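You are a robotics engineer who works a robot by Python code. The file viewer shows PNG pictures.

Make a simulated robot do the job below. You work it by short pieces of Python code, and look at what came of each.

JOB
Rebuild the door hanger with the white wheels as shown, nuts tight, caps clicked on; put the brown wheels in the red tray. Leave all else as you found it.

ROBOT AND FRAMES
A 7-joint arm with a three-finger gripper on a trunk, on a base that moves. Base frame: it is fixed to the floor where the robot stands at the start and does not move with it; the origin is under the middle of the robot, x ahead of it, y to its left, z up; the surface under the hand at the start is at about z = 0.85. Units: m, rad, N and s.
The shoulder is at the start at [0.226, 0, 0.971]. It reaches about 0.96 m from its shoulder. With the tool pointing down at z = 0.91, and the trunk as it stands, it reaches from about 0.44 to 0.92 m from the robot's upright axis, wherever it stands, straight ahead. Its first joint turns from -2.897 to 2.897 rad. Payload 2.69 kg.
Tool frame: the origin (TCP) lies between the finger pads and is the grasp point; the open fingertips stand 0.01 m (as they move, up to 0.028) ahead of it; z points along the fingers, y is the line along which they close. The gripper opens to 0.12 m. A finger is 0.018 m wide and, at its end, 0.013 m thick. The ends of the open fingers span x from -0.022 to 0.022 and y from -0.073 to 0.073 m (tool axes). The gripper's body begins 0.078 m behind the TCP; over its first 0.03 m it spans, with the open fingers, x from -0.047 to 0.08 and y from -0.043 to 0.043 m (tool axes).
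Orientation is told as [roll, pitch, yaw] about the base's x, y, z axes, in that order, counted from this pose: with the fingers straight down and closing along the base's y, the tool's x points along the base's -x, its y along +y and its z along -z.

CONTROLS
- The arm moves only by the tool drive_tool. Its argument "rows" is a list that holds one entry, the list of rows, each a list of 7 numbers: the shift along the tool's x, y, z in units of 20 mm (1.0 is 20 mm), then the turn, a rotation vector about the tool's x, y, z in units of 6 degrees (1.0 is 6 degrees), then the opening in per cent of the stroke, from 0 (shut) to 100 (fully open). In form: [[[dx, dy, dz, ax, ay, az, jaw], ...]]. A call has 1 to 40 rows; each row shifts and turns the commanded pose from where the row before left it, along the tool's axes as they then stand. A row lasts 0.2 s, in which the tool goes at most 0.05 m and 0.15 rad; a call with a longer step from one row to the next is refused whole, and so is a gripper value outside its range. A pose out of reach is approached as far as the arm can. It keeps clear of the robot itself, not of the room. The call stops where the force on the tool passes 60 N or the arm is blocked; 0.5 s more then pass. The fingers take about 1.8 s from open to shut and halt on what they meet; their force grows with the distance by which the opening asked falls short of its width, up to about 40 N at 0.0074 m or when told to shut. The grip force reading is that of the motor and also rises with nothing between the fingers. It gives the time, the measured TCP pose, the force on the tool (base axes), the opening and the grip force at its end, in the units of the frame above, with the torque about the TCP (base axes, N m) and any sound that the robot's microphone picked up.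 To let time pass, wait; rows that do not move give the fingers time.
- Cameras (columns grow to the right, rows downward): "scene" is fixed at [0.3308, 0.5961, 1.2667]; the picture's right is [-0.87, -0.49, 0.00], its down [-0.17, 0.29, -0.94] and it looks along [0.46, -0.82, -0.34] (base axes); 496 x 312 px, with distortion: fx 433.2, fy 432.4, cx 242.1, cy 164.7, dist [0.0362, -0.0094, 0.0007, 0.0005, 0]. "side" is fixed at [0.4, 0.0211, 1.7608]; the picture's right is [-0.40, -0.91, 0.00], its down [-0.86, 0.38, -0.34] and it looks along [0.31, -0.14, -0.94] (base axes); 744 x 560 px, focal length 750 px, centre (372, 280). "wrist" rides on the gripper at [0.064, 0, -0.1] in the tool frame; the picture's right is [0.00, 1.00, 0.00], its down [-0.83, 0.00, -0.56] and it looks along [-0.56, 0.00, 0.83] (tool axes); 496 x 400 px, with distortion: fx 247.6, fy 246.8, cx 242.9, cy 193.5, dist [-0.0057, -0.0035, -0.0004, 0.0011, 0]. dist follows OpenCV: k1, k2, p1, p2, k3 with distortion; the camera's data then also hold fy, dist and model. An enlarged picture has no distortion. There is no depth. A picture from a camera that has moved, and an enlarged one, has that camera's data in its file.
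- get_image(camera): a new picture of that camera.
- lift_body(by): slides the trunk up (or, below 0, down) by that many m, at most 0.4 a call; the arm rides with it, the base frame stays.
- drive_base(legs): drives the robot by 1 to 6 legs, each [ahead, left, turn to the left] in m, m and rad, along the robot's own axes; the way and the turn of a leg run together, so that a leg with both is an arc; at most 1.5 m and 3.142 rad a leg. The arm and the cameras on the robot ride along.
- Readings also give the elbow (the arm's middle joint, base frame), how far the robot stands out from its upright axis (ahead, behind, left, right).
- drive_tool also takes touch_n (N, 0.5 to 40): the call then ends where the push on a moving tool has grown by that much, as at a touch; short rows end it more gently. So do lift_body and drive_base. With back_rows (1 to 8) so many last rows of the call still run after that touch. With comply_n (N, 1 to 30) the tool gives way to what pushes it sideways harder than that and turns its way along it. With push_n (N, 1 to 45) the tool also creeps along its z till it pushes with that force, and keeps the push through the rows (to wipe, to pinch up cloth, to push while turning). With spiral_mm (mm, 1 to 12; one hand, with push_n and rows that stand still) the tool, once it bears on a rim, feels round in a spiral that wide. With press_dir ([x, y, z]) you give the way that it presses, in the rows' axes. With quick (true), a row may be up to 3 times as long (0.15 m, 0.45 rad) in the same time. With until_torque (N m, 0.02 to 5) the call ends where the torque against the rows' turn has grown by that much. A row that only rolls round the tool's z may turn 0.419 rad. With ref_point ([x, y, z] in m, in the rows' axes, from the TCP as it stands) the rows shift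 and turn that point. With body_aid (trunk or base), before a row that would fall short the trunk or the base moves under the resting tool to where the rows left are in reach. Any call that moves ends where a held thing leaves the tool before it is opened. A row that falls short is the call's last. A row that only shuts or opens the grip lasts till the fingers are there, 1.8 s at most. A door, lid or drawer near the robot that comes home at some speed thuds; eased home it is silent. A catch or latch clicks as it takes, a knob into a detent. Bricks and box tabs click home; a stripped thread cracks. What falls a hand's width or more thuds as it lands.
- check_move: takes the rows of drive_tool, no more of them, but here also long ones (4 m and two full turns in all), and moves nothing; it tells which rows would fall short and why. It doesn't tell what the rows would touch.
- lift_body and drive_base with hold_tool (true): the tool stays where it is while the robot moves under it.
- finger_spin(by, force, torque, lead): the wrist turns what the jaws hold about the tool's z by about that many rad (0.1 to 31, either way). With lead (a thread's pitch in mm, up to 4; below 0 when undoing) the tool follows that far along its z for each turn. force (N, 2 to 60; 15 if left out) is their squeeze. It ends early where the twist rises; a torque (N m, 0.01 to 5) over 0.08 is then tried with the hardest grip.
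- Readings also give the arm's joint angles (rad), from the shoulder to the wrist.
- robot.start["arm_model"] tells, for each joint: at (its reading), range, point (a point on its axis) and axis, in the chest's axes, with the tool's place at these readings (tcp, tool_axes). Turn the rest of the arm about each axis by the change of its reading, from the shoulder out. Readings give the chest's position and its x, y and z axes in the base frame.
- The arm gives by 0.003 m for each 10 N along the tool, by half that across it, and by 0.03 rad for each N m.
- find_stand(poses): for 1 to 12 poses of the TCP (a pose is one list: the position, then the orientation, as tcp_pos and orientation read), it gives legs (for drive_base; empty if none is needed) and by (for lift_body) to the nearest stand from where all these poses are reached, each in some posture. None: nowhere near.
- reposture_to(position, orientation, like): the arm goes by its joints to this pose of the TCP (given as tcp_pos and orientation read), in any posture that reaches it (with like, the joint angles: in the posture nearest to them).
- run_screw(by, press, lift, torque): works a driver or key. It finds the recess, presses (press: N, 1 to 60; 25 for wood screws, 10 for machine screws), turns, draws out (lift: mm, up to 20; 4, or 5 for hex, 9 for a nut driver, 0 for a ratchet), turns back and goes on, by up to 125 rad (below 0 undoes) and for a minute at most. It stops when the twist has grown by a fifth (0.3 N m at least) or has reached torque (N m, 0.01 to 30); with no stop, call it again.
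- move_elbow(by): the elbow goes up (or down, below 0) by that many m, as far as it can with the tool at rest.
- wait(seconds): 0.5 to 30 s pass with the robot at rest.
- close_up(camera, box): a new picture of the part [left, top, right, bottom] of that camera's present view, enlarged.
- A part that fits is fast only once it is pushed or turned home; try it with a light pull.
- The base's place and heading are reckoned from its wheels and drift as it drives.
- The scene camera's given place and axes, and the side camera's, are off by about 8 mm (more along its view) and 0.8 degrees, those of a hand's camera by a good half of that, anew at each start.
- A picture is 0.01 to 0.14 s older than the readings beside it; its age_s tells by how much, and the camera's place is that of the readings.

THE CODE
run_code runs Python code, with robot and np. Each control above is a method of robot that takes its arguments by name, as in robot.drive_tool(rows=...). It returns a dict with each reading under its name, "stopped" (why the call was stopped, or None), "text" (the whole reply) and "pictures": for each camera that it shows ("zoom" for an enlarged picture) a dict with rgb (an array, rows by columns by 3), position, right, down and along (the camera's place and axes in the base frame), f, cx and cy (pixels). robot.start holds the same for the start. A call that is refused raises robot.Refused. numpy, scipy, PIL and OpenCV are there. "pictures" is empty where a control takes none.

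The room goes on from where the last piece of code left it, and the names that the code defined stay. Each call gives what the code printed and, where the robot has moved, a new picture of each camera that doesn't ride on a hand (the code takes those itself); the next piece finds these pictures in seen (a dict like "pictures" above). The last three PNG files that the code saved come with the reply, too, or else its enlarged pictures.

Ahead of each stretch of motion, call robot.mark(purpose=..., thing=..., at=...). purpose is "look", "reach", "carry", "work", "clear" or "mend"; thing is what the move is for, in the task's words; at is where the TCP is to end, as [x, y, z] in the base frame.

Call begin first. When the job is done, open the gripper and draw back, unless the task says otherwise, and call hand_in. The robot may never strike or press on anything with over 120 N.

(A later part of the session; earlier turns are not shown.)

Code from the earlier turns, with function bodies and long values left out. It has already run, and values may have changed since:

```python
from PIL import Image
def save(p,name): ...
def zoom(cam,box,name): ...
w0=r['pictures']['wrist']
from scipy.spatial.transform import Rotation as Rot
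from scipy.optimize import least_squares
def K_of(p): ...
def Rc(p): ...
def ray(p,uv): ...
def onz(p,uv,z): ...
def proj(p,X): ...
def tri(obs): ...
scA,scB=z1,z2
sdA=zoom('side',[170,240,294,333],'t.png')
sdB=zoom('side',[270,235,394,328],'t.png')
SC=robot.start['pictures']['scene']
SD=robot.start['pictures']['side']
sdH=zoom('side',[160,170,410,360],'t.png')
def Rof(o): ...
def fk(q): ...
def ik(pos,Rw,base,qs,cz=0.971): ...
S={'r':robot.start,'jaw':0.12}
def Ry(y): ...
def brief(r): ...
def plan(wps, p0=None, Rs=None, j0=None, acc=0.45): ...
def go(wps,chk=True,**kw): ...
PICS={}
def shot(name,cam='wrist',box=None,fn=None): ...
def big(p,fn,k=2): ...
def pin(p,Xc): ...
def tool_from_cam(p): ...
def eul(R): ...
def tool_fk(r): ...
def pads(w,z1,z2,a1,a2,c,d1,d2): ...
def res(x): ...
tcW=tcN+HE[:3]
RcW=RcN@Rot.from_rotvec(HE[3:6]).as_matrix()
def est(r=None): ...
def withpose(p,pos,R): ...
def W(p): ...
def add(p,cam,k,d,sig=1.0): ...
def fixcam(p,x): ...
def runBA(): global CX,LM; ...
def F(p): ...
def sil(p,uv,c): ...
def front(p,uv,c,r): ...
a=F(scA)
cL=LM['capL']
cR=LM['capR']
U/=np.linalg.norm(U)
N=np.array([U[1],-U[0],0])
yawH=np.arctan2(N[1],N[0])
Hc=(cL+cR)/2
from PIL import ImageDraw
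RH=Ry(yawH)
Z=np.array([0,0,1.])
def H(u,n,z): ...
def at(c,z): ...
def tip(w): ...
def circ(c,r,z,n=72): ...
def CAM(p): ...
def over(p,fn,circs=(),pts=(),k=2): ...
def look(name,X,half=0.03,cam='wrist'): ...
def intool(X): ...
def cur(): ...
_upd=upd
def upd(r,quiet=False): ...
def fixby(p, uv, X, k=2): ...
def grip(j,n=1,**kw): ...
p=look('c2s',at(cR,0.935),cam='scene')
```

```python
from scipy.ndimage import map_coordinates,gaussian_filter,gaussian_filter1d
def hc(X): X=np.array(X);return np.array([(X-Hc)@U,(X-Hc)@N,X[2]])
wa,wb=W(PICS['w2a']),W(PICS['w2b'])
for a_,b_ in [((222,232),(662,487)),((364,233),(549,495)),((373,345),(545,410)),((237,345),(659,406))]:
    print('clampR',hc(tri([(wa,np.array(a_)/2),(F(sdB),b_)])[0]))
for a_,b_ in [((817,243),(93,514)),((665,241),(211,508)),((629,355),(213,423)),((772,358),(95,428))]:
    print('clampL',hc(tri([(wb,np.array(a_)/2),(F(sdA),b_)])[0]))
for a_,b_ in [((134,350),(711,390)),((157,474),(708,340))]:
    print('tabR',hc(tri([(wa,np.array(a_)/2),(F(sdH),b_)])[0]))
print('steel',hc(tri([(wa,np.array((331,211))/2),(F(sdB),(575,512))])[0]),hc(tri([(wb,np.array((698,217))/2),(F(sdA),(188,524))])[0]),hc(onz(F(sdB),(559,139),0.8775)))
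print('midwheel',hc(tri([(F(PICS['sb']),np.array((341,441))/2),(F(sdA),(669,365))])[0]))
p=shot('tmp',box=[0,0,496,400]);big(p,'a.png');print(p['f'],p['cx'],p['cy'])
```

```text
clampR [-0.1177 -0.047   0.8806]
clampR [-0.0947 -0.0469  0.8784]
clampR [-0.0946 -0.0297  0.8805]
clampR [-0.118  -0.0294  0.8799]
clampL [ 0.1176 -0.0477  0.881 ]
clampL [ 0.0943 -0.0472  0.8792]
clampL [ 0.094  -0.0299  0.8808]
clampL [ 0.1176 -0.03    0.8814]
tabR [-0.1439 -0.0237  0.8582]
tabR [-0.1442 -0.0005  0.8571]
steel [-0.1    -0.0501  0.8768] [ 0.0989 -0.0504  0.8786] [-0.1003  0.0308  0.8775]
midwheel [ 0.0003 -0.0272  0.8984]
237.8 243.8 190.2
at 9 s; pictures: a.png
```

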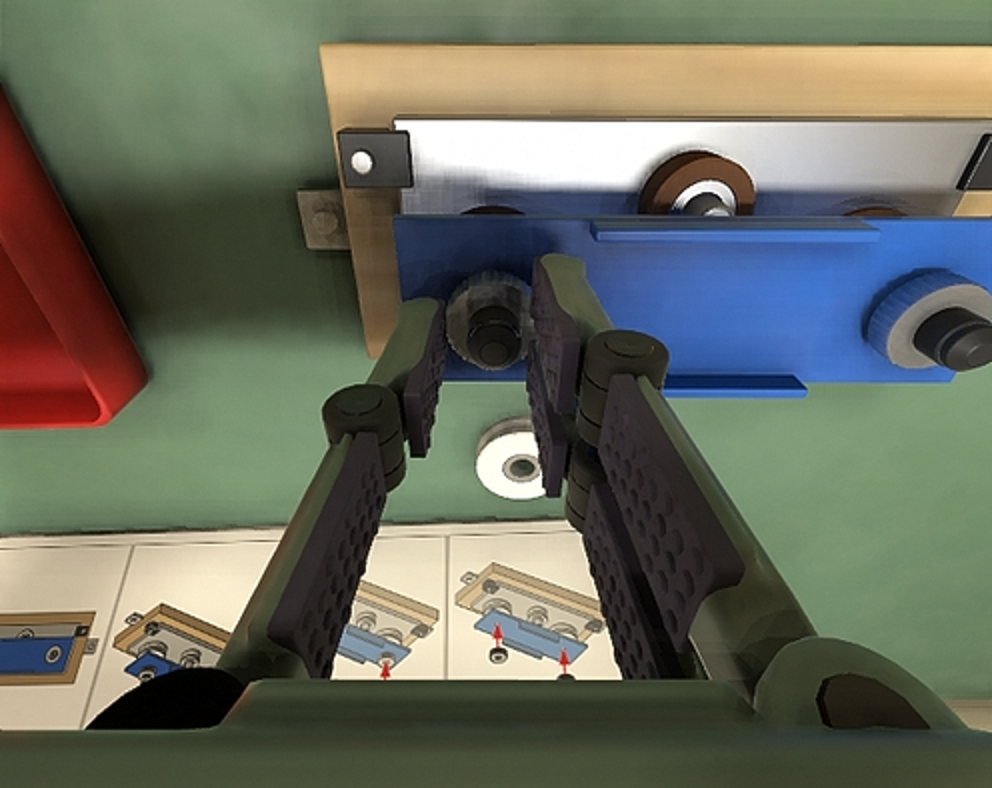

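```python
def seg(a,b,n):
    a=np.array(a);b=np.array(b);t=np.linspace(0.06,0.94,n)[:,None];P=a+(b-a)*t
    return P,np.tile((b-a)/np.linalg.norm(b-a),(n,1))
def ring(c,r,z,n=48,a0=0,a1=2*np.pi):
    a=np.linspace(a0,a1,n,endpoint=False);return np.c_[c[0]+r*np.cos(a),c[1]+r*np.sin(a),np.full(n,z)],np.c_[-np.sin(a),np.cos(a),np.zeros(n)]
def model(plate):
    zw=0.8704;E=[seg(H(-.1222,-.0701,zw),H(.1217,-.0701,zw),50),seg(H(-.1222,-.0701,zw),H(-.1222,.0458,zw),30),seg(H(.1217,-.0701,zw),H(.1217,.0458,zw),30)]
    for sg in(-1,1):
        zc=0.8806
        E+=[seg(H(sg*.0943,-.0298,zc),H(sg*.1177,-.0298,zc),10),seg(H(sg*.0943,-.0298,zc),H(sg*.0943,-.047,zc),8)]
    if plate:
        zp=0.9137
        E+=[seg(H(-.0961,.0281,zp),H(-.041,.0281,zp),16),seg(H(.0961,.0281,zp),H(.041,.0281,zp),16),seg(H(-.0961,-.028,zp),H(-.0961,.028,zp),16),seg(H(.0961,-.028,zp),H(.0961,.028,zp),16)]
    else: E+=[seg(H(-.1222,.0458,zw),H(.1217,.0458,zw),50)]
    return np.vstack([e[0] for e in E]),np.vstack([e[1] for e in E])
def edges(p,q,P,T,rng):
    im=p.setdefault('_g',gaussian_filter(np.asarray(p['rgb'],float),(0.6,0.6,0)));h,w=im.shape[:2]
    uv=proj(q,P);t=proj(q,P+T*1e-4)-uv;t/=np.linalg.norm(t,axis=1)[:,None];nn=np.c_[-t[:,1],t[:,0]]
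    ok=(uv[:,0]>rng+2)&(uv[:,0]<w-rng-2)&(uv[:,1]>rng+2)&(uv[:,1]<h-rng-2)&((P-q['position'])@q['along']>0.02)
    ss=np.arange(-rng,rng+0.01,0.25);out=[]
    for i in np.where(ok)[0]:
        pr=0
        for k in(-1,0,1):
            xy=uv[i]+k*t[i]+ss[:,None]*nn[i]-0.5
            pr=pr+np.array([map_coordinates(im[...,c],[xy[:,1],xy[:,0]],order=1) for c in range(3)])/3
        g=np.linalg.norm(gaussian_filter1d(pr,2,axis=1,order=1),axis=0)*4
        j=int(np.argmax(g*(1-0.4*(ss/rng)**2)))
        while 0<j<len(ss)-1 and g[j+1]>g[j]: j+=1
        while 0<j<len(ss)-1 and g[j-1]>g[j]: j-=1
        if j<2 or j>len(ss)-3 or g[j]<6: continue
        dj=0.5*(g[j-1]-g[j+1])/(g[j-1]-2*g[j]+g[j+1]-1e-9)
        out.append((i,uv[i]+(ss[j]+dj*0.25)*nn[i],nn[i]))
    return out
def unocc(t,R,P,w):
    # drop points whose sight line passes the fingers or body
    c=tcW;Pt=(P-t)@R;ok=np.ones(len(P),bool)
    for z in np.linspace(-0.078,0.029,30):
        X=c+(Pt-c)*((z-c[2])/(Pt[:,2]-c[2]))[:,None];m=Pt[:,2]>z
        out=0.016 if z>-0.015 else 0.022
        ok&=~(m&(abs(X[:,0])<0.025)&(X[:,1]>w/2-0.002)&(X[:,1]<w/2+out));ok&=~(m&(abs(X[:,0])<0.012)&(-X[:,1]>w/2-0.002)&(-X[:,1]<w/2+out))
    return ok
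def tiles(): return [shot('t%d'%i,box=b) for i,b in enumerate([[0,0,248,200],[248,0,496,200],[0,130,248,330],[248,130,496,330]])]
def loc(plate=False,fn=None,extra=(),held=None,ps=None,setoff=True):
    ps=ps or tiles();t0,R_=est();P,T=model(plate)
    for e in extra: P=np.vstack([P,e[0]]);T=np.vstack([T,e[1]])
    ok=unocc(t0,R_,P,S['r']['width'])
    if held:
        Pt=(P-t0)@R_;X=tcW+(Pt-tcW)*((held[1]-tcW[2])/(Pt[:,2]-tcW[2]))[:,None];ok&=np.linalg.norm(X[:,:2],axis=1)>held[0]
    P,T=P[ok],T[ok];x=np.zeros(6)
    def cam(p,x): return W(dict(p,tcp=t0+x[:3],Rt=Rot.from_rotvec(x[3:]).as_matrix()@R_))
    for rng in(12,6,3):
        M=[edges(p,cam(p,x),P,T,rng) for p in ps]
        M=[(p,np.array([m[0] for m in e]),np.array([m[1] for m in e]),np.array([m[2] for m in e])) for p,e in zip(ps,M) if e]
        def res(x): return np.concatenate([((proj(cam(p,x),P[i])-uv)*nn).sum(1)/1.0 for p,i,uv,nn in M]+[x[:3]/0.002]+[x[3:]/0.002/3]*9)
        s=least_squares(res,x,x_scale=0.001,loss='cauchy',f_scale=max(rng/5,0.7));x=s.x
    e=s.fun[:-30];print('loc d(u,n,z)mm',np.round(np.array([x[:3]@U,x[:3]@N,x[2]])*1000,2),'rot',x[3:].round(4),'n',len(e),'inl',(abs(e)<1).sum())
    if fn:
        p=shot('full',box=[0,0,496,400]);im=Image.fromarray(p['rgb'].astype(np.uint8)).resize((992,2*p['rgb'].shape[0]),Image.BICUBIC);d=ImageDraw.Draw(im)
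        for u,v in proj(cam(p,x),P)*2: d.ellipse([u-1,v-1,u+1,v+1],fill=(255,0,255))
        im.save(fn)
    if setoff: S['off']=x[:3];S['roff']=x[3:]
    print('  tcp(u,n,z)',hc(t0+x[:3]),'ori',eul(Rot.from_rotvec(x[3:]).as_matrix()@R_)-[0,0,yawH])
    return x
S['roff']=np.zeros(3)
def cur():
    t,R=est();return t+S['off'],Rot.from_rotvec(S['roff']).as_matrix()@R
def upd(r,quiet=False):
    S['off']=np.zeros(3);S['roff']=np.zeros(3);return _upd(r,quiet)
import time;t=time.time()
loc(True,'a.png');print(time.time()-t)
p=look('c2',at(cR,0.935));over(p,'b.png',[(cR,0.0146,0.9266),(cR,0.0039,0.9418)],[at(cR,0.9418)]);print(intool(cR))
print('camtool',hc(tool_from_cam(p)[0]))
```

```text
loc d(u,n,z)mm [0.2  2.31 0.25] rot [-0.0023 -0.0002  0.0001] n 174 inl 153
  tcp(u,n,z) [-0.0688 -0.0003  0.956 ] ori [-0.0019 -0.0004 -0.0004]
5.245945453643799
[-0.0003  0.0019  0.0143]
camtool [-0.071  -0.0027  0.9548]
at 9 s; pictures: a.png, b.png
```

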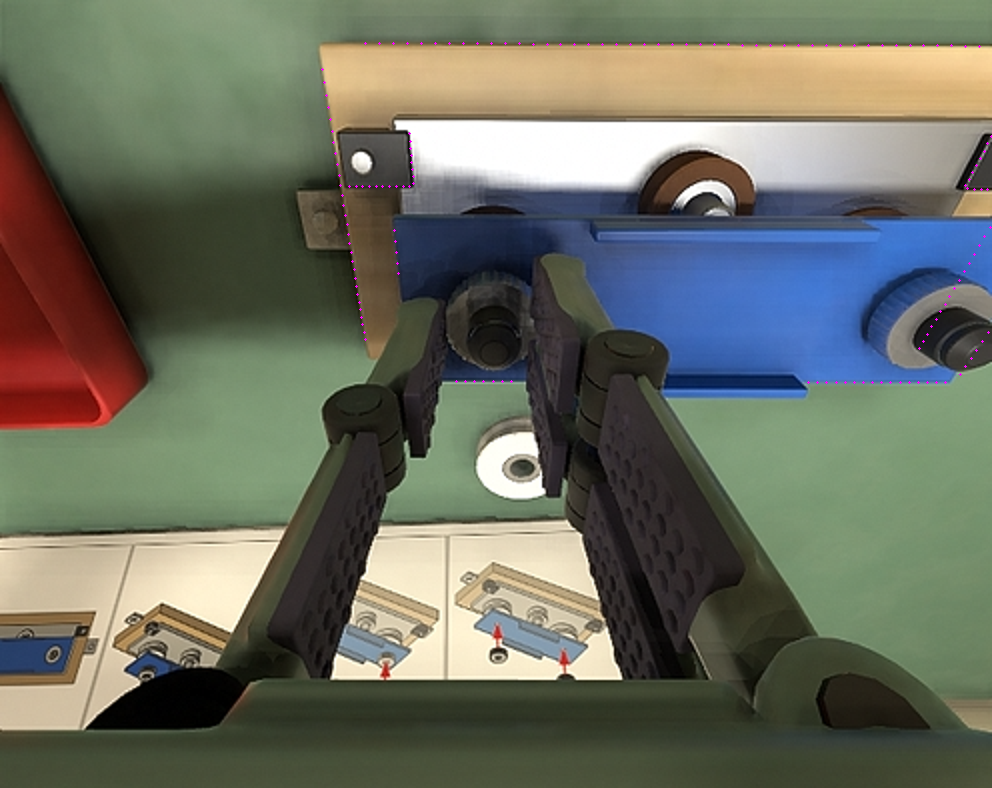

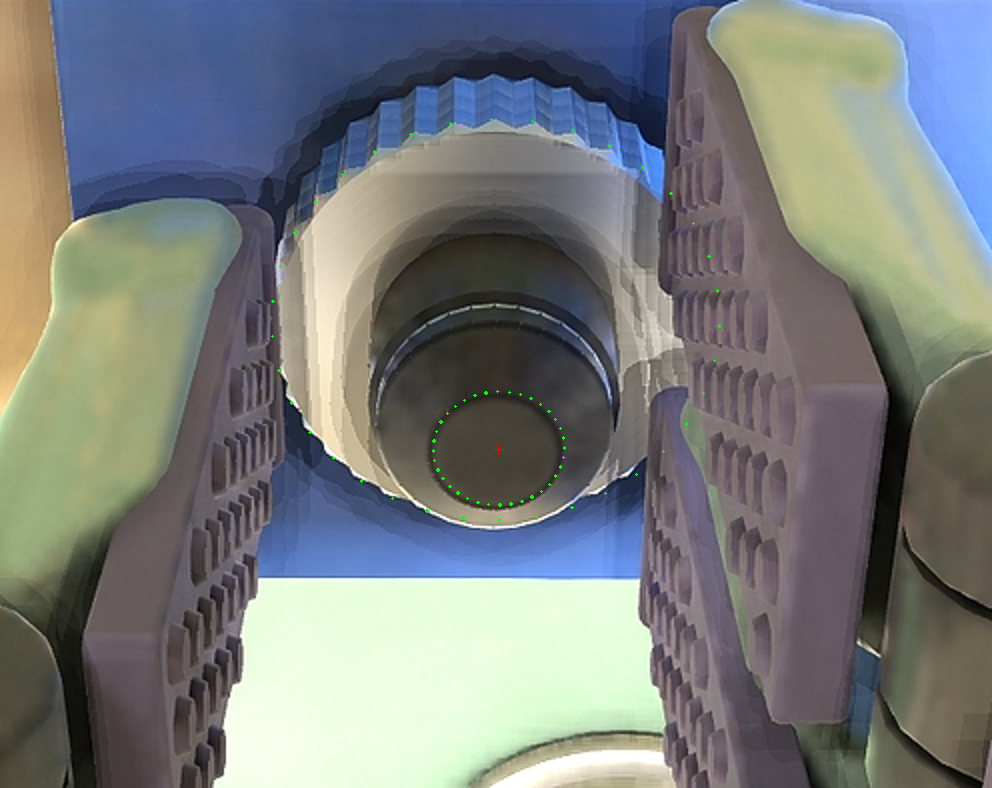

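```python
def nudge(target,j,n=2,R=None,**kw):
    t,Rn=cur();d=Rn.T@(np.array(target)-t)/0.02/n
    a=np.zeros(3) if R is None else Rot.from_matrix(Rn.T@R).as_rotvec()/np.radians(6)/n
    j0=S['jaw'];rows=[[*map(float,d),*map(float,a),float((j0+(j-j0)*(k+1)/n)/0.12*100)] for k in range(n)]
    return rows
def run(rows,**kw):
    r=robot.drive_tool(rows=[rows],**kw);S['jaw']=rows[-1][6]*0.12/100;return upd(r)
def still(j,n=1): return [[0,0,0,0,0,0,float(j/0.12*100)]]*n
robot.mark(purpose='work',thing='right cap: grip and pull off',at=at(cR,0.975).tolist())
r=run(nudge(at(cR,0.956)-U*0.0007,0.019)+still(0.007))
loc(True);print(intool(cR))
p=look('capR_on',at(cR,0.935));over(p,'a.png',[(cR,0.0039,0.9418)],[at(cR,0.9418)])
```

```text
t 10.5 tcp [0.7005, -0.081, 0.9553] ori [-0.003, 0.0, -0.386] F [-1.6, -2.8, 0.6] T [-0.07, 0.03, 0.05] w 0.015 gf 31.2 stop None
   > joints allow a turn about the tool's z of: [1.396, -4.712]
loc d(u,n,z)mm [ 0.38  1.84 -0.32] rot [-0.0034 -0.0004 -0.0005] n 170 inl 150
  tcp(u,n,z) [-0.0674 -0.      0.9548] ori [-0.0052 -0.001  -0.0069]
[-0.      0.0006  0.0131]
at 11 s; pictures: scene, side, a.png
```

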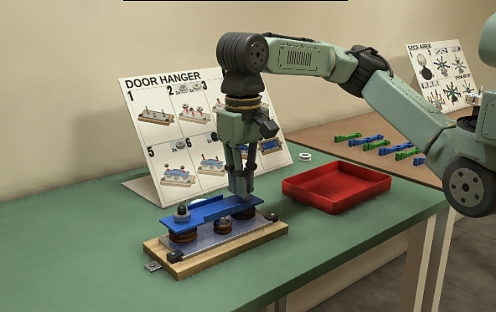

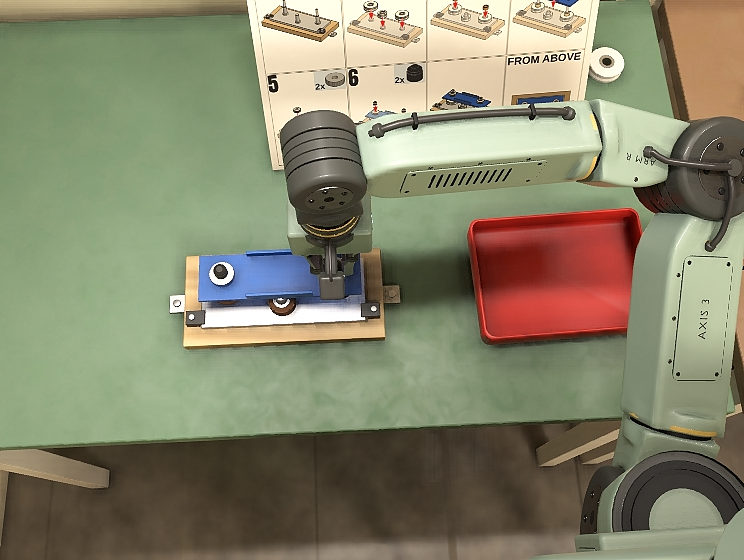

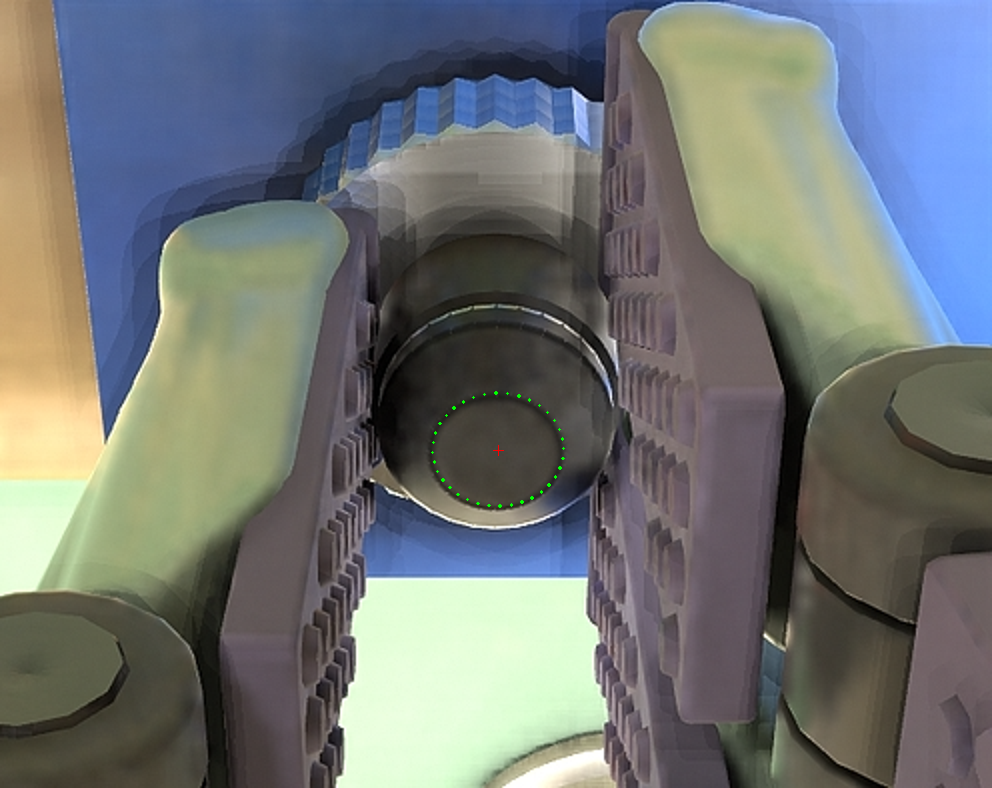

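```python
t,R=cur();G={'capR':dict(z=t[2])}
r=go([dict(p=t+Z*0.008,v=0.02),dict(p=t+Z*0.026,v=0.06)])
p=look('x',at(cR,0.945),half=0.035);over(p,'a.png')
p=look('xs',at(cR,0.94),cam='scene');over(p,'b.png')
```

```text
t 11.8 tcp [0.7016, -0.0801, 0.9828] ori [0.001, 0.0, -0.387] F [0.3, 0.2, -0.5] T [0.0, 0.04, 0.01] w 0.015 gf 31.1 stop None
   > joints allow a turn about the tool's z of: [1.396, -4.712]
   > heard: pop
at 12 s; pictures: scene, side, a.png, b.png
```

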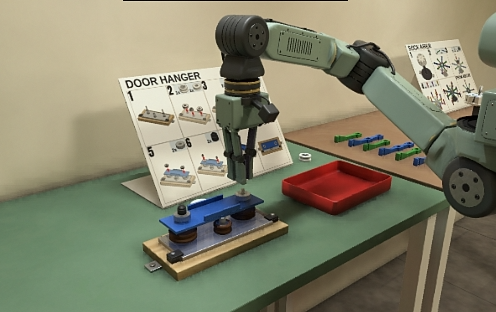

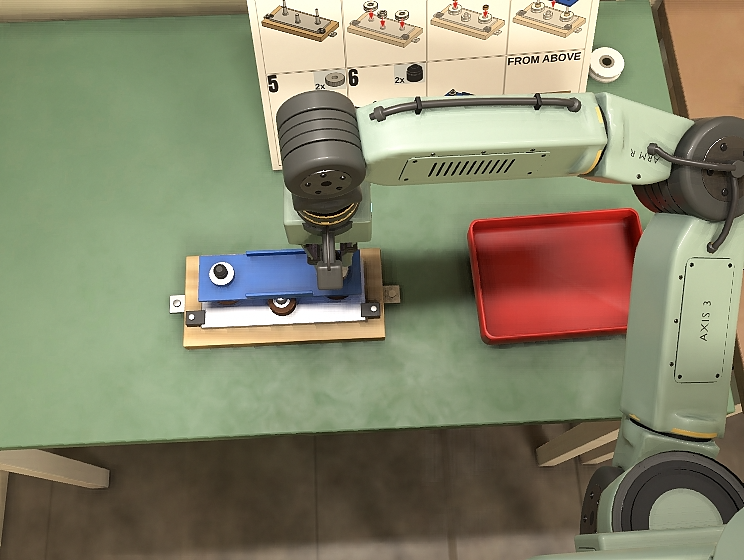

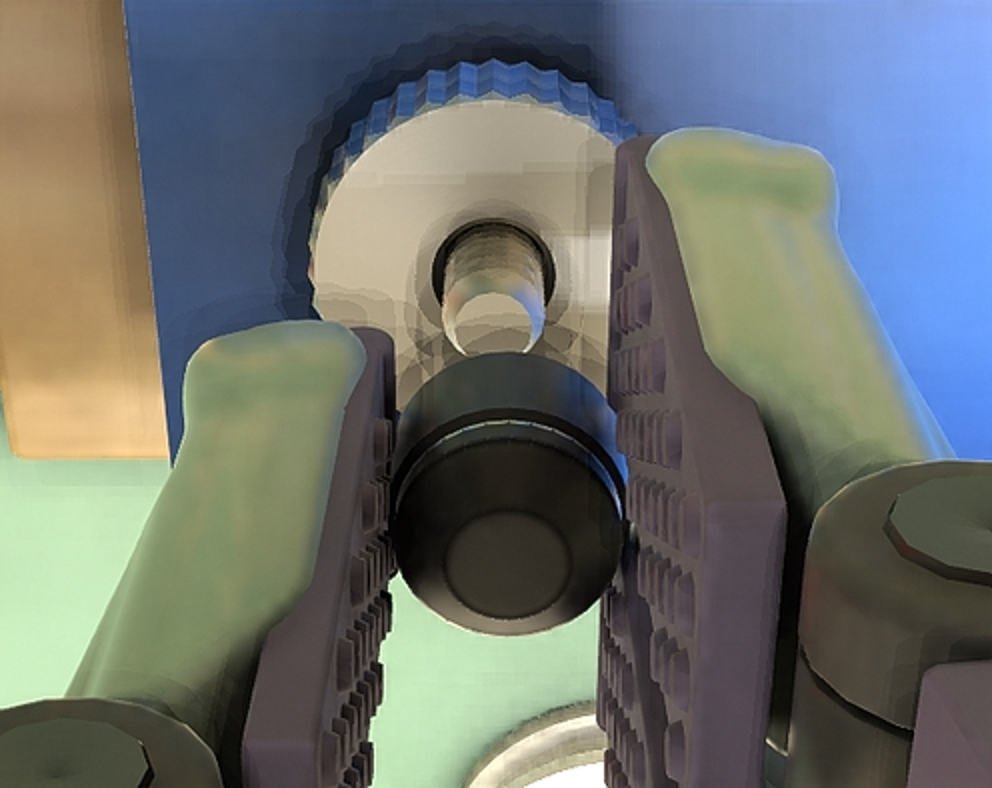

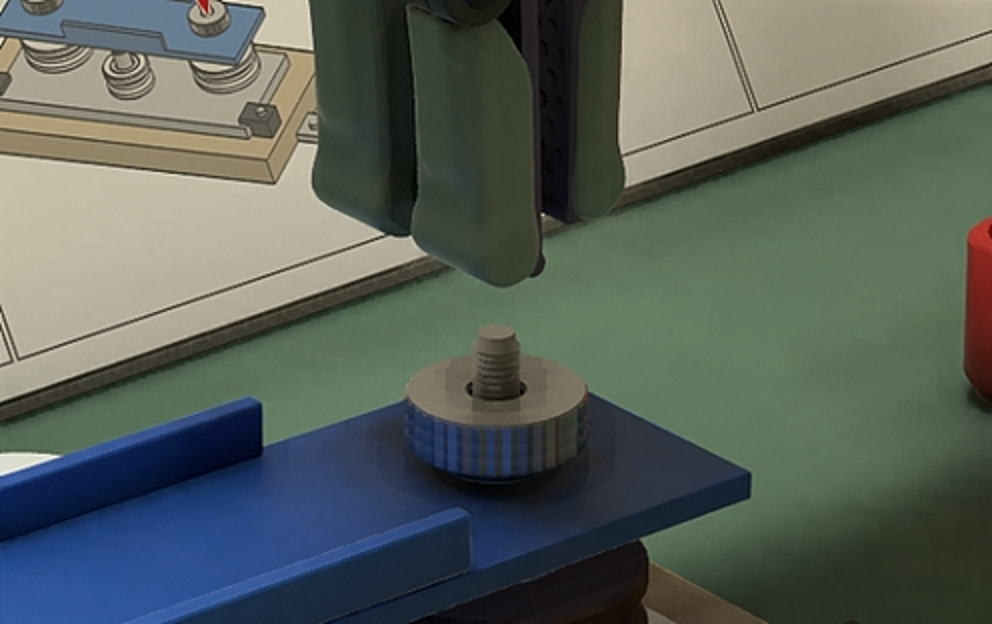

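```python
def tool_pt(p,uv,k=2,x=None,z=None):
    q=withpose(p,tcW,RcW);o,v=ray(q,np.array(uv)/k)
    return o+v*((x-o[0])/v[0] if x is not None else (z-o[2])/v[2])
print('cap top in tool',tool_pt(PICS['capR_on'],(497,451),x=0),tool_pt(PICS['x'],(508,563),x=0))
print('stud',sil(F(PICS['xs']),(496,330.5)/np.array(2),cR),sil(F(PICS['xs']),(473,360)/np.array(2),cR),sil(F(PICS['xs']),(520,360)/np.array(2),cR))
PARK={'capR':H(-0.115,-0.12,0),'nutR':H(-0.06,-0.12,0),'spR':H(-0.005,-0.12,0),'spL':H(0.045,-0.12,0),'nutL':H(0.10,-0.12,0),'capL':H(0.155,-0.12,0)}
def touch(d,n=3,step=0.002,**kw):
    k=int(np.ceil(d/step));t,R=cur();v=R.T@(-Z)*step/0.02
    return run([[*map(float,v),0,0,0,float(S['jaw']/0.12*100)]]*k,touch_n=n,**kw)
c=PARK['capR']
robot.mark(purpose='carry',thing='right cap to the table',at=at(c,0.878).tolist())
t,R=cur()
r=go([dict(p=at(c,0.975),R=RH,b=0.05),dict(p=at(c,0.884))])
r=touch(0.012,2.5)
p=look('x',at(c,0.86),half=0.035);over(p,'a.png')
p=look('xs',at(c,0.86),cam='scene');over(p,'b.png')
```

```text
cap top in tool [0.     0.0005 0.0129] [0.     0.0004 0.0129]
stud (-0.0001, 0.9367) (-0.0038, 0.9316) (0.0037, 0.9316)
t 13.8 tcp [0.5748, -0.081, 0.8811] ori [0.005, 0.001, -0.378] F [1.0, -0.3, -0.1] T [-0.03, 0.01, 0.02] w 0.015 gf 31.4 stop None
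   > joints allow a turn about the tool's z of: [1.047, -5.236]
t 15.1 tcp [0.5743, -0.0808, 0.878] ori [0.005, 0.001, -0.378] F [0.2, -0.2, -0.1] T [-0.03, 0.02, -0.01] w 0.015 gf 30.8 stop stopped in row 4: the force on the tool changed by as much as was asked; the commanded pose now lies on the row's line, as far along as the tool got
   > joints allow a turn about the tool's z of: [1.047, -5.236]
   > stopped in row 4: the force on the tool changed by as much as was asked; the commanded pose now lies on the row's line, as far along as the tool got
at 15 s; pictures: scene, side, a.png, b.png
```

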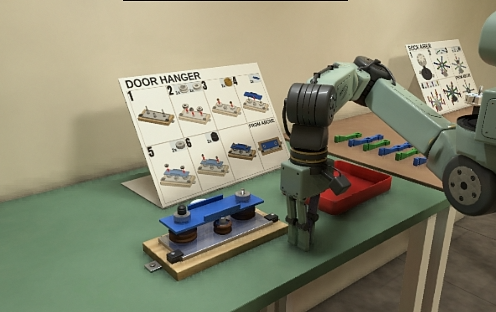

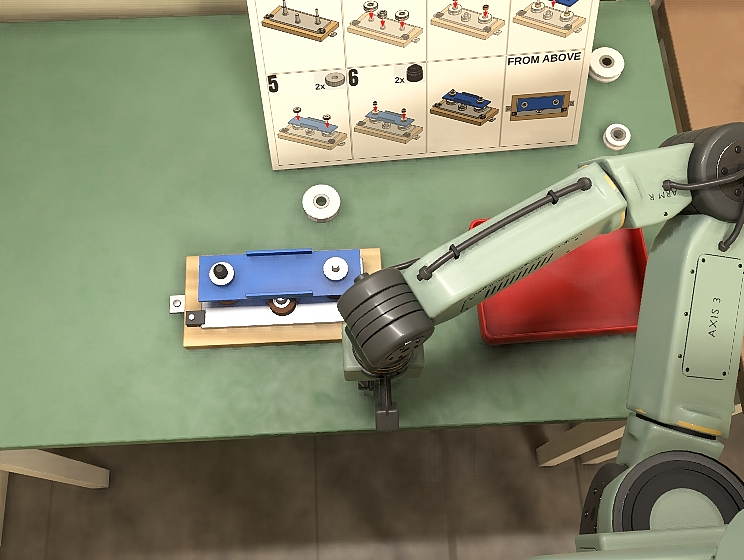

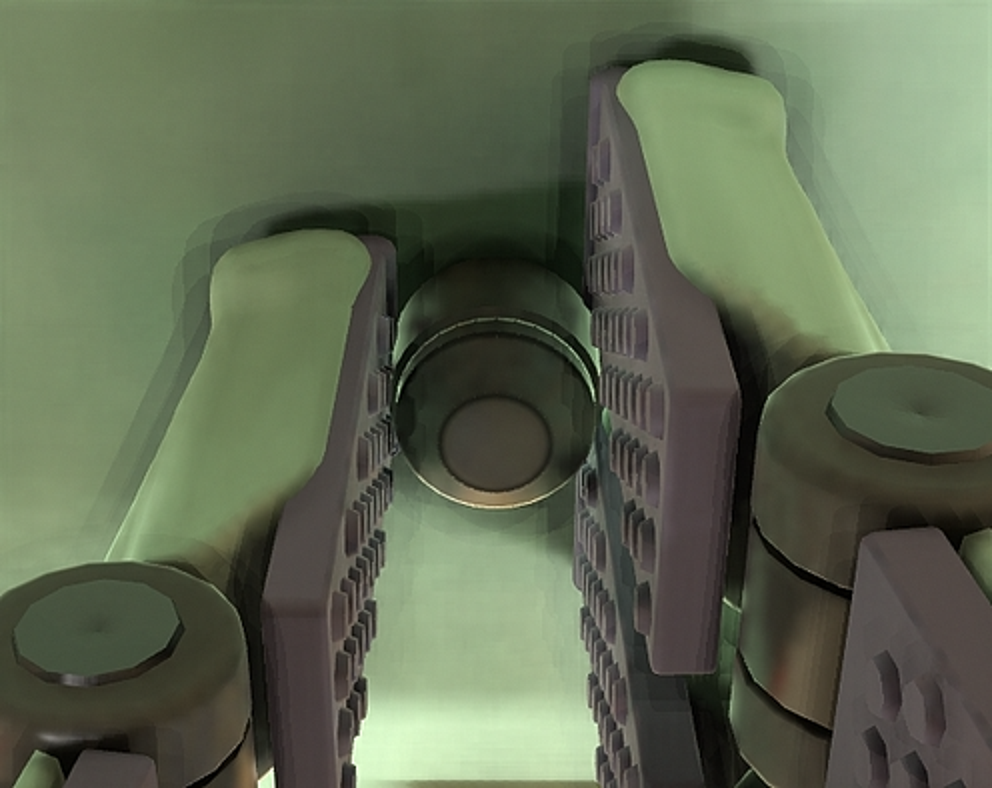

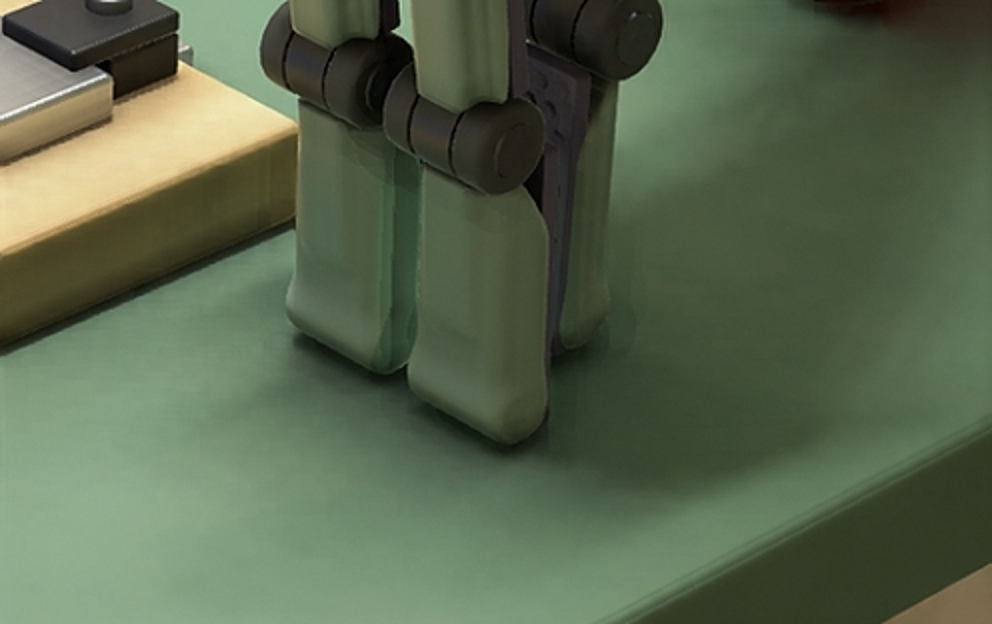

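```python
REL={}
def release_and(name,j,wps,up=0.02,mark=None):
    t,R=cur();REL[name]=(t.copy(),R.copy())
    robot.mark(purpose='clear',thing=name,at=(t+Z*up).tolist())
    run(still(j))
    if mark: robot.mark(**mark)
    t,R=cur()
    return go([dict(p=t+Z*up,v=0.1)]+wps(t))
r=release_and('capR',0.025,lambda t:[dict(p=at(t,1.0),b=0.03),dict(p=at(cL,1.0),R=RH,j=0.028,b=0.02),dict(p=at(cL,0.978),v=0.1)],mark=dict(purpose='reach',thing='left cap',at=at(cL,0.955).tolist()))
loc(True)
p=look('x',at(cL,0.935));over(p,'a.png',[(cL,0.0146,0.9266),(cL,0.0039,0.9418)],[at(cL,0.9418)]);print(intool(cL))
p=look('xs',at(PARK['capR'],0.86),cam='scene');over(p,'b.png')
```

```text
t 15.7 tcp [0.5743, -0.0808, 0.8782] ori [0.005, 0.001, -0.377] F [1.0, 0.3, 0.9] T [0.0, 0.02, 0.0] w 0.025 gf 0.1 stop None
   > mean force: [0.08, -0.08, 0.2]
   > joints allow a turn about the tool's z of: [1.047, -5.236]
t 18.5 tcp [0.7503, 0.0455, 0.9759] ori [-0.002, 0.002, -0.375] F [0.0, -0.2, -0.4] T [0.01, 0.02, 0.0] w 0.028 gf 0.0 stop None
   > joints allow a turn about the tool's z of: [1.396, -4.712]
loc d(u,n,z)mm [-1.11 -0.85  0.37] rot [-0.0087 -0.0198 -0.0004] n 186 inl 158
  tcp(u,n,z) [ 0.0661 -0.0032  0.9759] ori [-0.0026 -0.0199  0.004 ]
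[-0.0026  0.0009  0.0342]
at 19 s; pictures: scene, side, a.png, b.png
```

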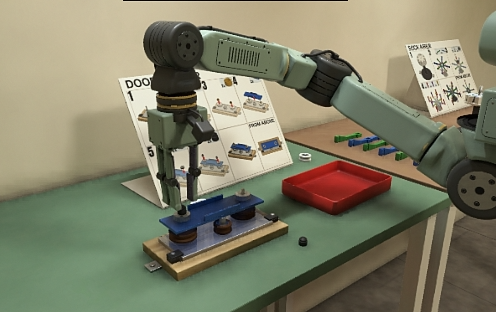

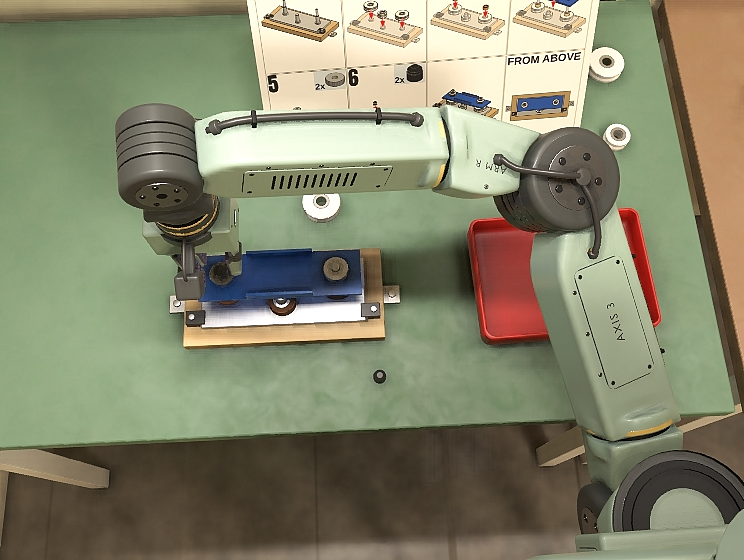

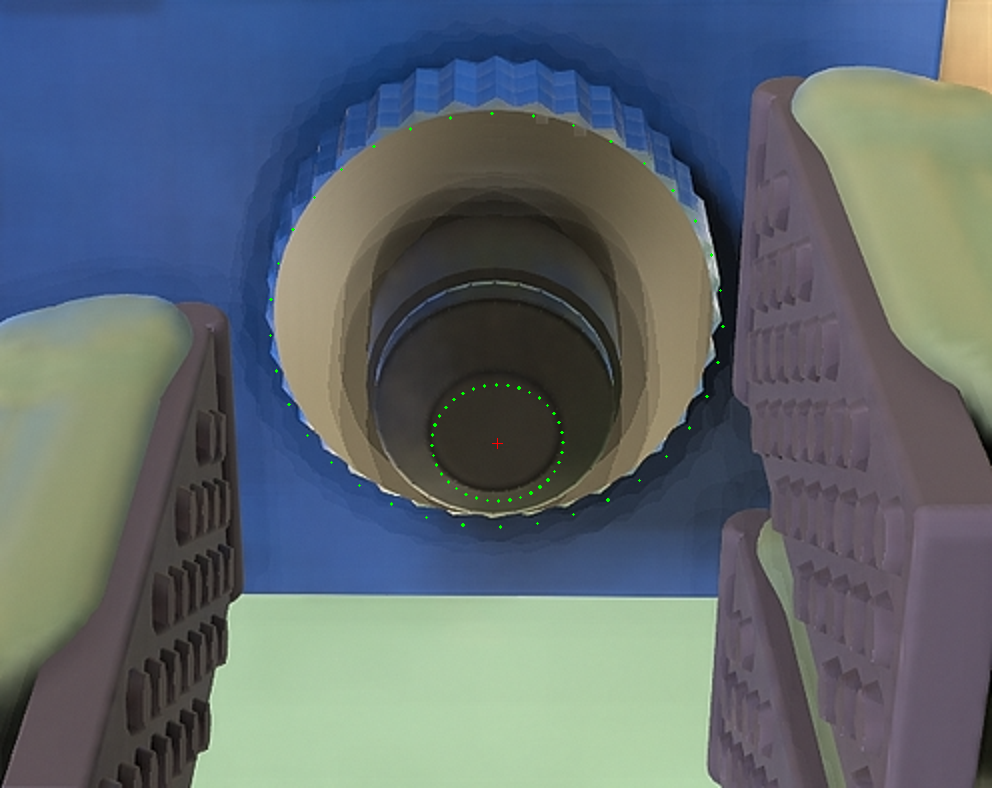

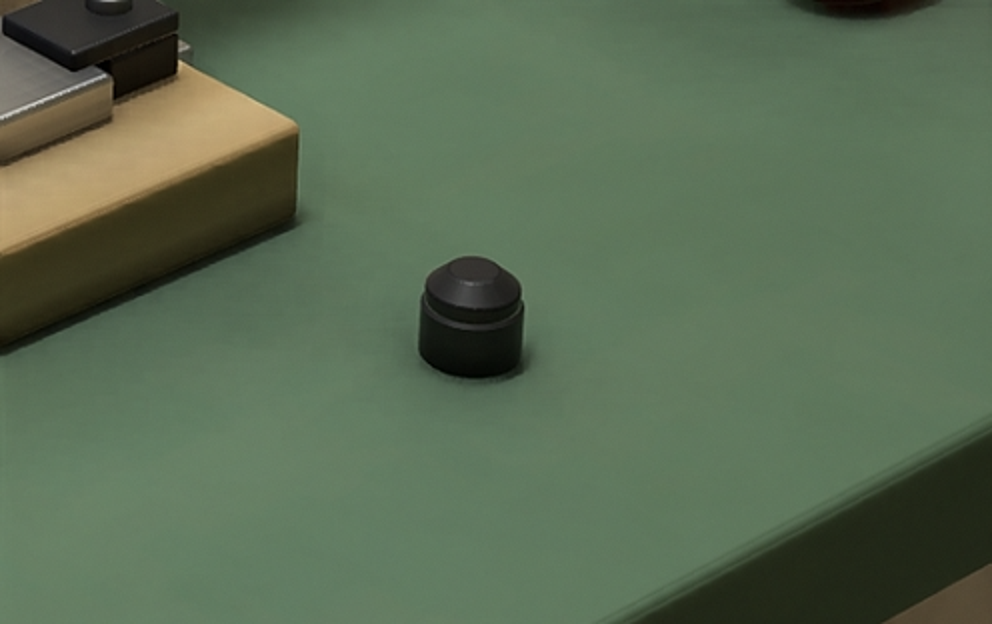

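```python
def loc(plate=False,fn=None,extra=(),held=None,ps=None,setoff=True):
    ps=ps or tiles();t0,R_=est();P,T=model(plate)
    if hc(t0+R_@tcW)[1]<-0.0695: P[:50,2]=0.8505
    for e in extra: P=np.vstack([P,e[0]]);T=np.vstack([T,e[1]])
    ok=unocc(t0,R_,P,S['r']['width'])
    if held:
        Pt=(P-t0)@R_;X=tcW+(Pt-tcW)*((held[1]-tcW[2])/(Pt[:,2]-tcW[2]))[:,None];ok&=np.linalg.norm(X[:,:2],axis=1)>held[0]
    P,T=P[ok],T[ok];x=np.zeros(6)
    def cam(p,x): return W(dict(p,tcp=t0+x[:3],Rt=Rot.from_rotvec(x[3:]).as_matrix()@R_))
    for rng in(12,6,3):
        M=[edges(p,cam(p,x),P,T,rng) for p in ps]
        M=[(p,np.array([m[0] for m in e]),np.array([m[1] for m in e]),np.array([m[2] for m in e])) for p,e in zip(ps,M) if e]
        c=max(rng/5,0.7)
        def raw(x): return np.concatenate([((proj(cam(p,x),P[i])-uv)*nn).sum(1) for p,i,uv,nn in M])
        def res(x):
            e=raw(x);return np.r_[np.sign(e)*c*np.sqrt(np.log1p((e/c)**2)),x[:3]/0.003,x[3:]/0.0008]
        s=least_squares(res,x,x_scale=0.001);x=s.x
    e=raw(x);print('loc d(u,n,z)mm',np.round(np.array([x[:3]@U,x[:3]@N,x[2]])*1000,2),'rot',x[3:].round(4),'n',len(e),'inl',(abs(e)<1).sum())
    if fn:
        p=shot('full',box=[0,0,496,400]);im=Image.fromarray(p['rgb'].astype(np.uint8)).resize((992,2*p['rgb'].shape[0]),Image.BICUBIC);d=ImageDraw.Draw(im)
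        for u,v in proj(cam(p,x),P)*2: d.ellipse([u-1,v-1,u+1,v+1],fill=(255,0,255))
        im.save(fn)
    if setoff: S['off']=x[:3];S['roff']=x[3:]
    print('  tcp(u,n,z)',hc(t0+x[:3]),'ori',eul(Rot.from_rotvec(x[3:]).as_matrix()@R_)-[0,0,yawH])
    return x
loc(True,'b.png')
p=look('x',at(cL,0.935));over(p,'a.png',[(cL,0.0146,0.9266),(cL,0.0039,0.9418)],[at(cL,0.9418)]);print(intool(cL))
```

```text
loc d(u,n,z)mm [-1.17  1.36 -0.4 ] rot [-0.0006 -0.0003 -0.0003] n 185 inl 135
  tcp(u,n,z) [ 0.066  -0.001   0.9752] ori [-0.0022  0.0012  0.004 ]
[-0.0011  0.001   0.0334]
at 19 s; pictures: b.png, a.png
```

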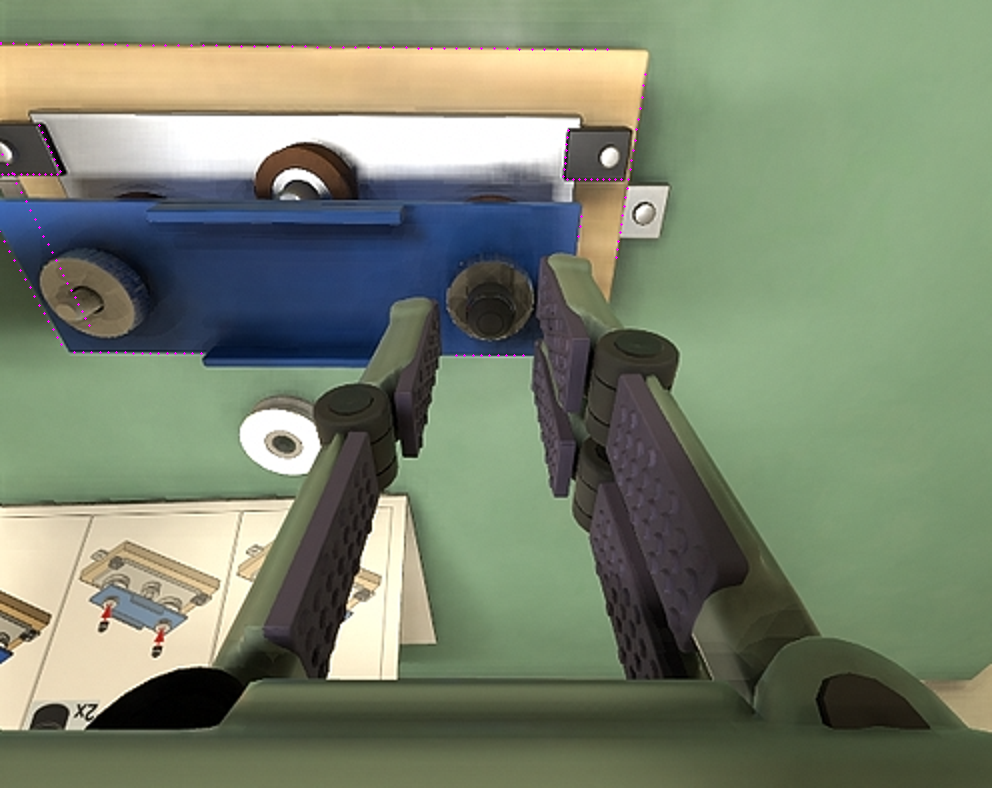

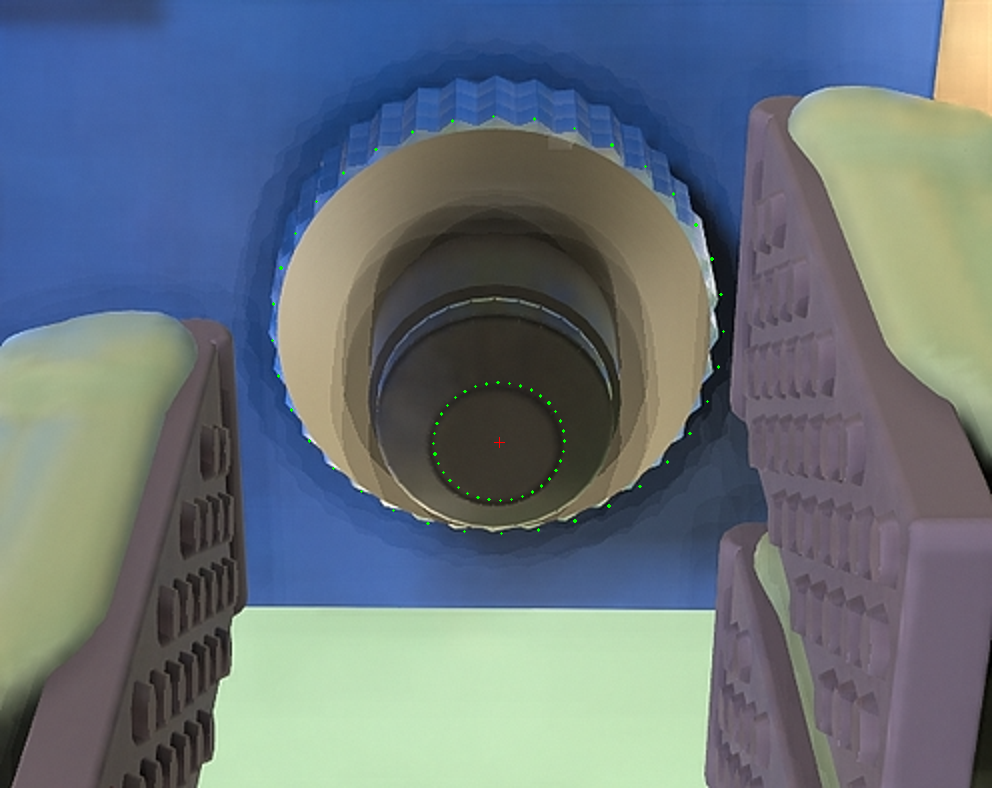

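```python
robot.mark(purpose='reach',thing='left cap',at=at(cL,0.956).tolist())
rows,_=plan([dict(p=at(cL,0.9562)-U*0.0006+N*0.0002,R=RH,j=0.021,v=0.05)])
r=run(rows+still(0.007))
loc(True);print(intool(cL));p=look('capL_on',at(cL,0.935));over(p,'a.png',[(cL,0.0039,0.9418)])
if 0.013<r['width']<0.0165 and np.linalg.norm(r['contact_force'])<10:
    robot.mark(purpose='work',thing='left cap: pull off',at=at(cL,0.981).tolist())
    t,R=cur();G['capL']=dict(z=t[2])
    r=go([dict(p=t+Z*0.008,v=0.02),dict(p=t+Z*0.026,v=0.06)])
    p=look('x',at(cL,0.945),half=0.035);over(p,'b.png')
```

```text
t 20.4 tcp [0.752, 0.045, 0.9562] ori [0.002, 0.001, -0.383] F [1.1, 3.2, -0.3] T [0.05, -0.03, 0.02] w 0.0153 gf 30.6 stop None
   > joints allow a turn about the tool's z of: [1.396, -4.712]
loc d(u,n,z)mm [-1.07  1.19  0.25] rot [-0.0004  0.0003  0.0008] n 151 inl 120
  tcp(u,n,z) [0.0662 0.0008 0.9561] ori [ 0.0004  0.0009 -0.0029]
[0.0008 0.0008 0.0142]
t 21.6 tcp [0.7509, 0.0456, 0.9845] ori [0.0, 0.002, -0.383] F [-0.7, 0.0, 0.5] T [0.03, -0.01, 0.0] w 0.0148 gf 31.1 stop None
   > joints allow a turn about the tool's z of: [1.396, -4.712]
   > heard: pop
at 22 s; pictures: scene, side, a.png, b.png
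```

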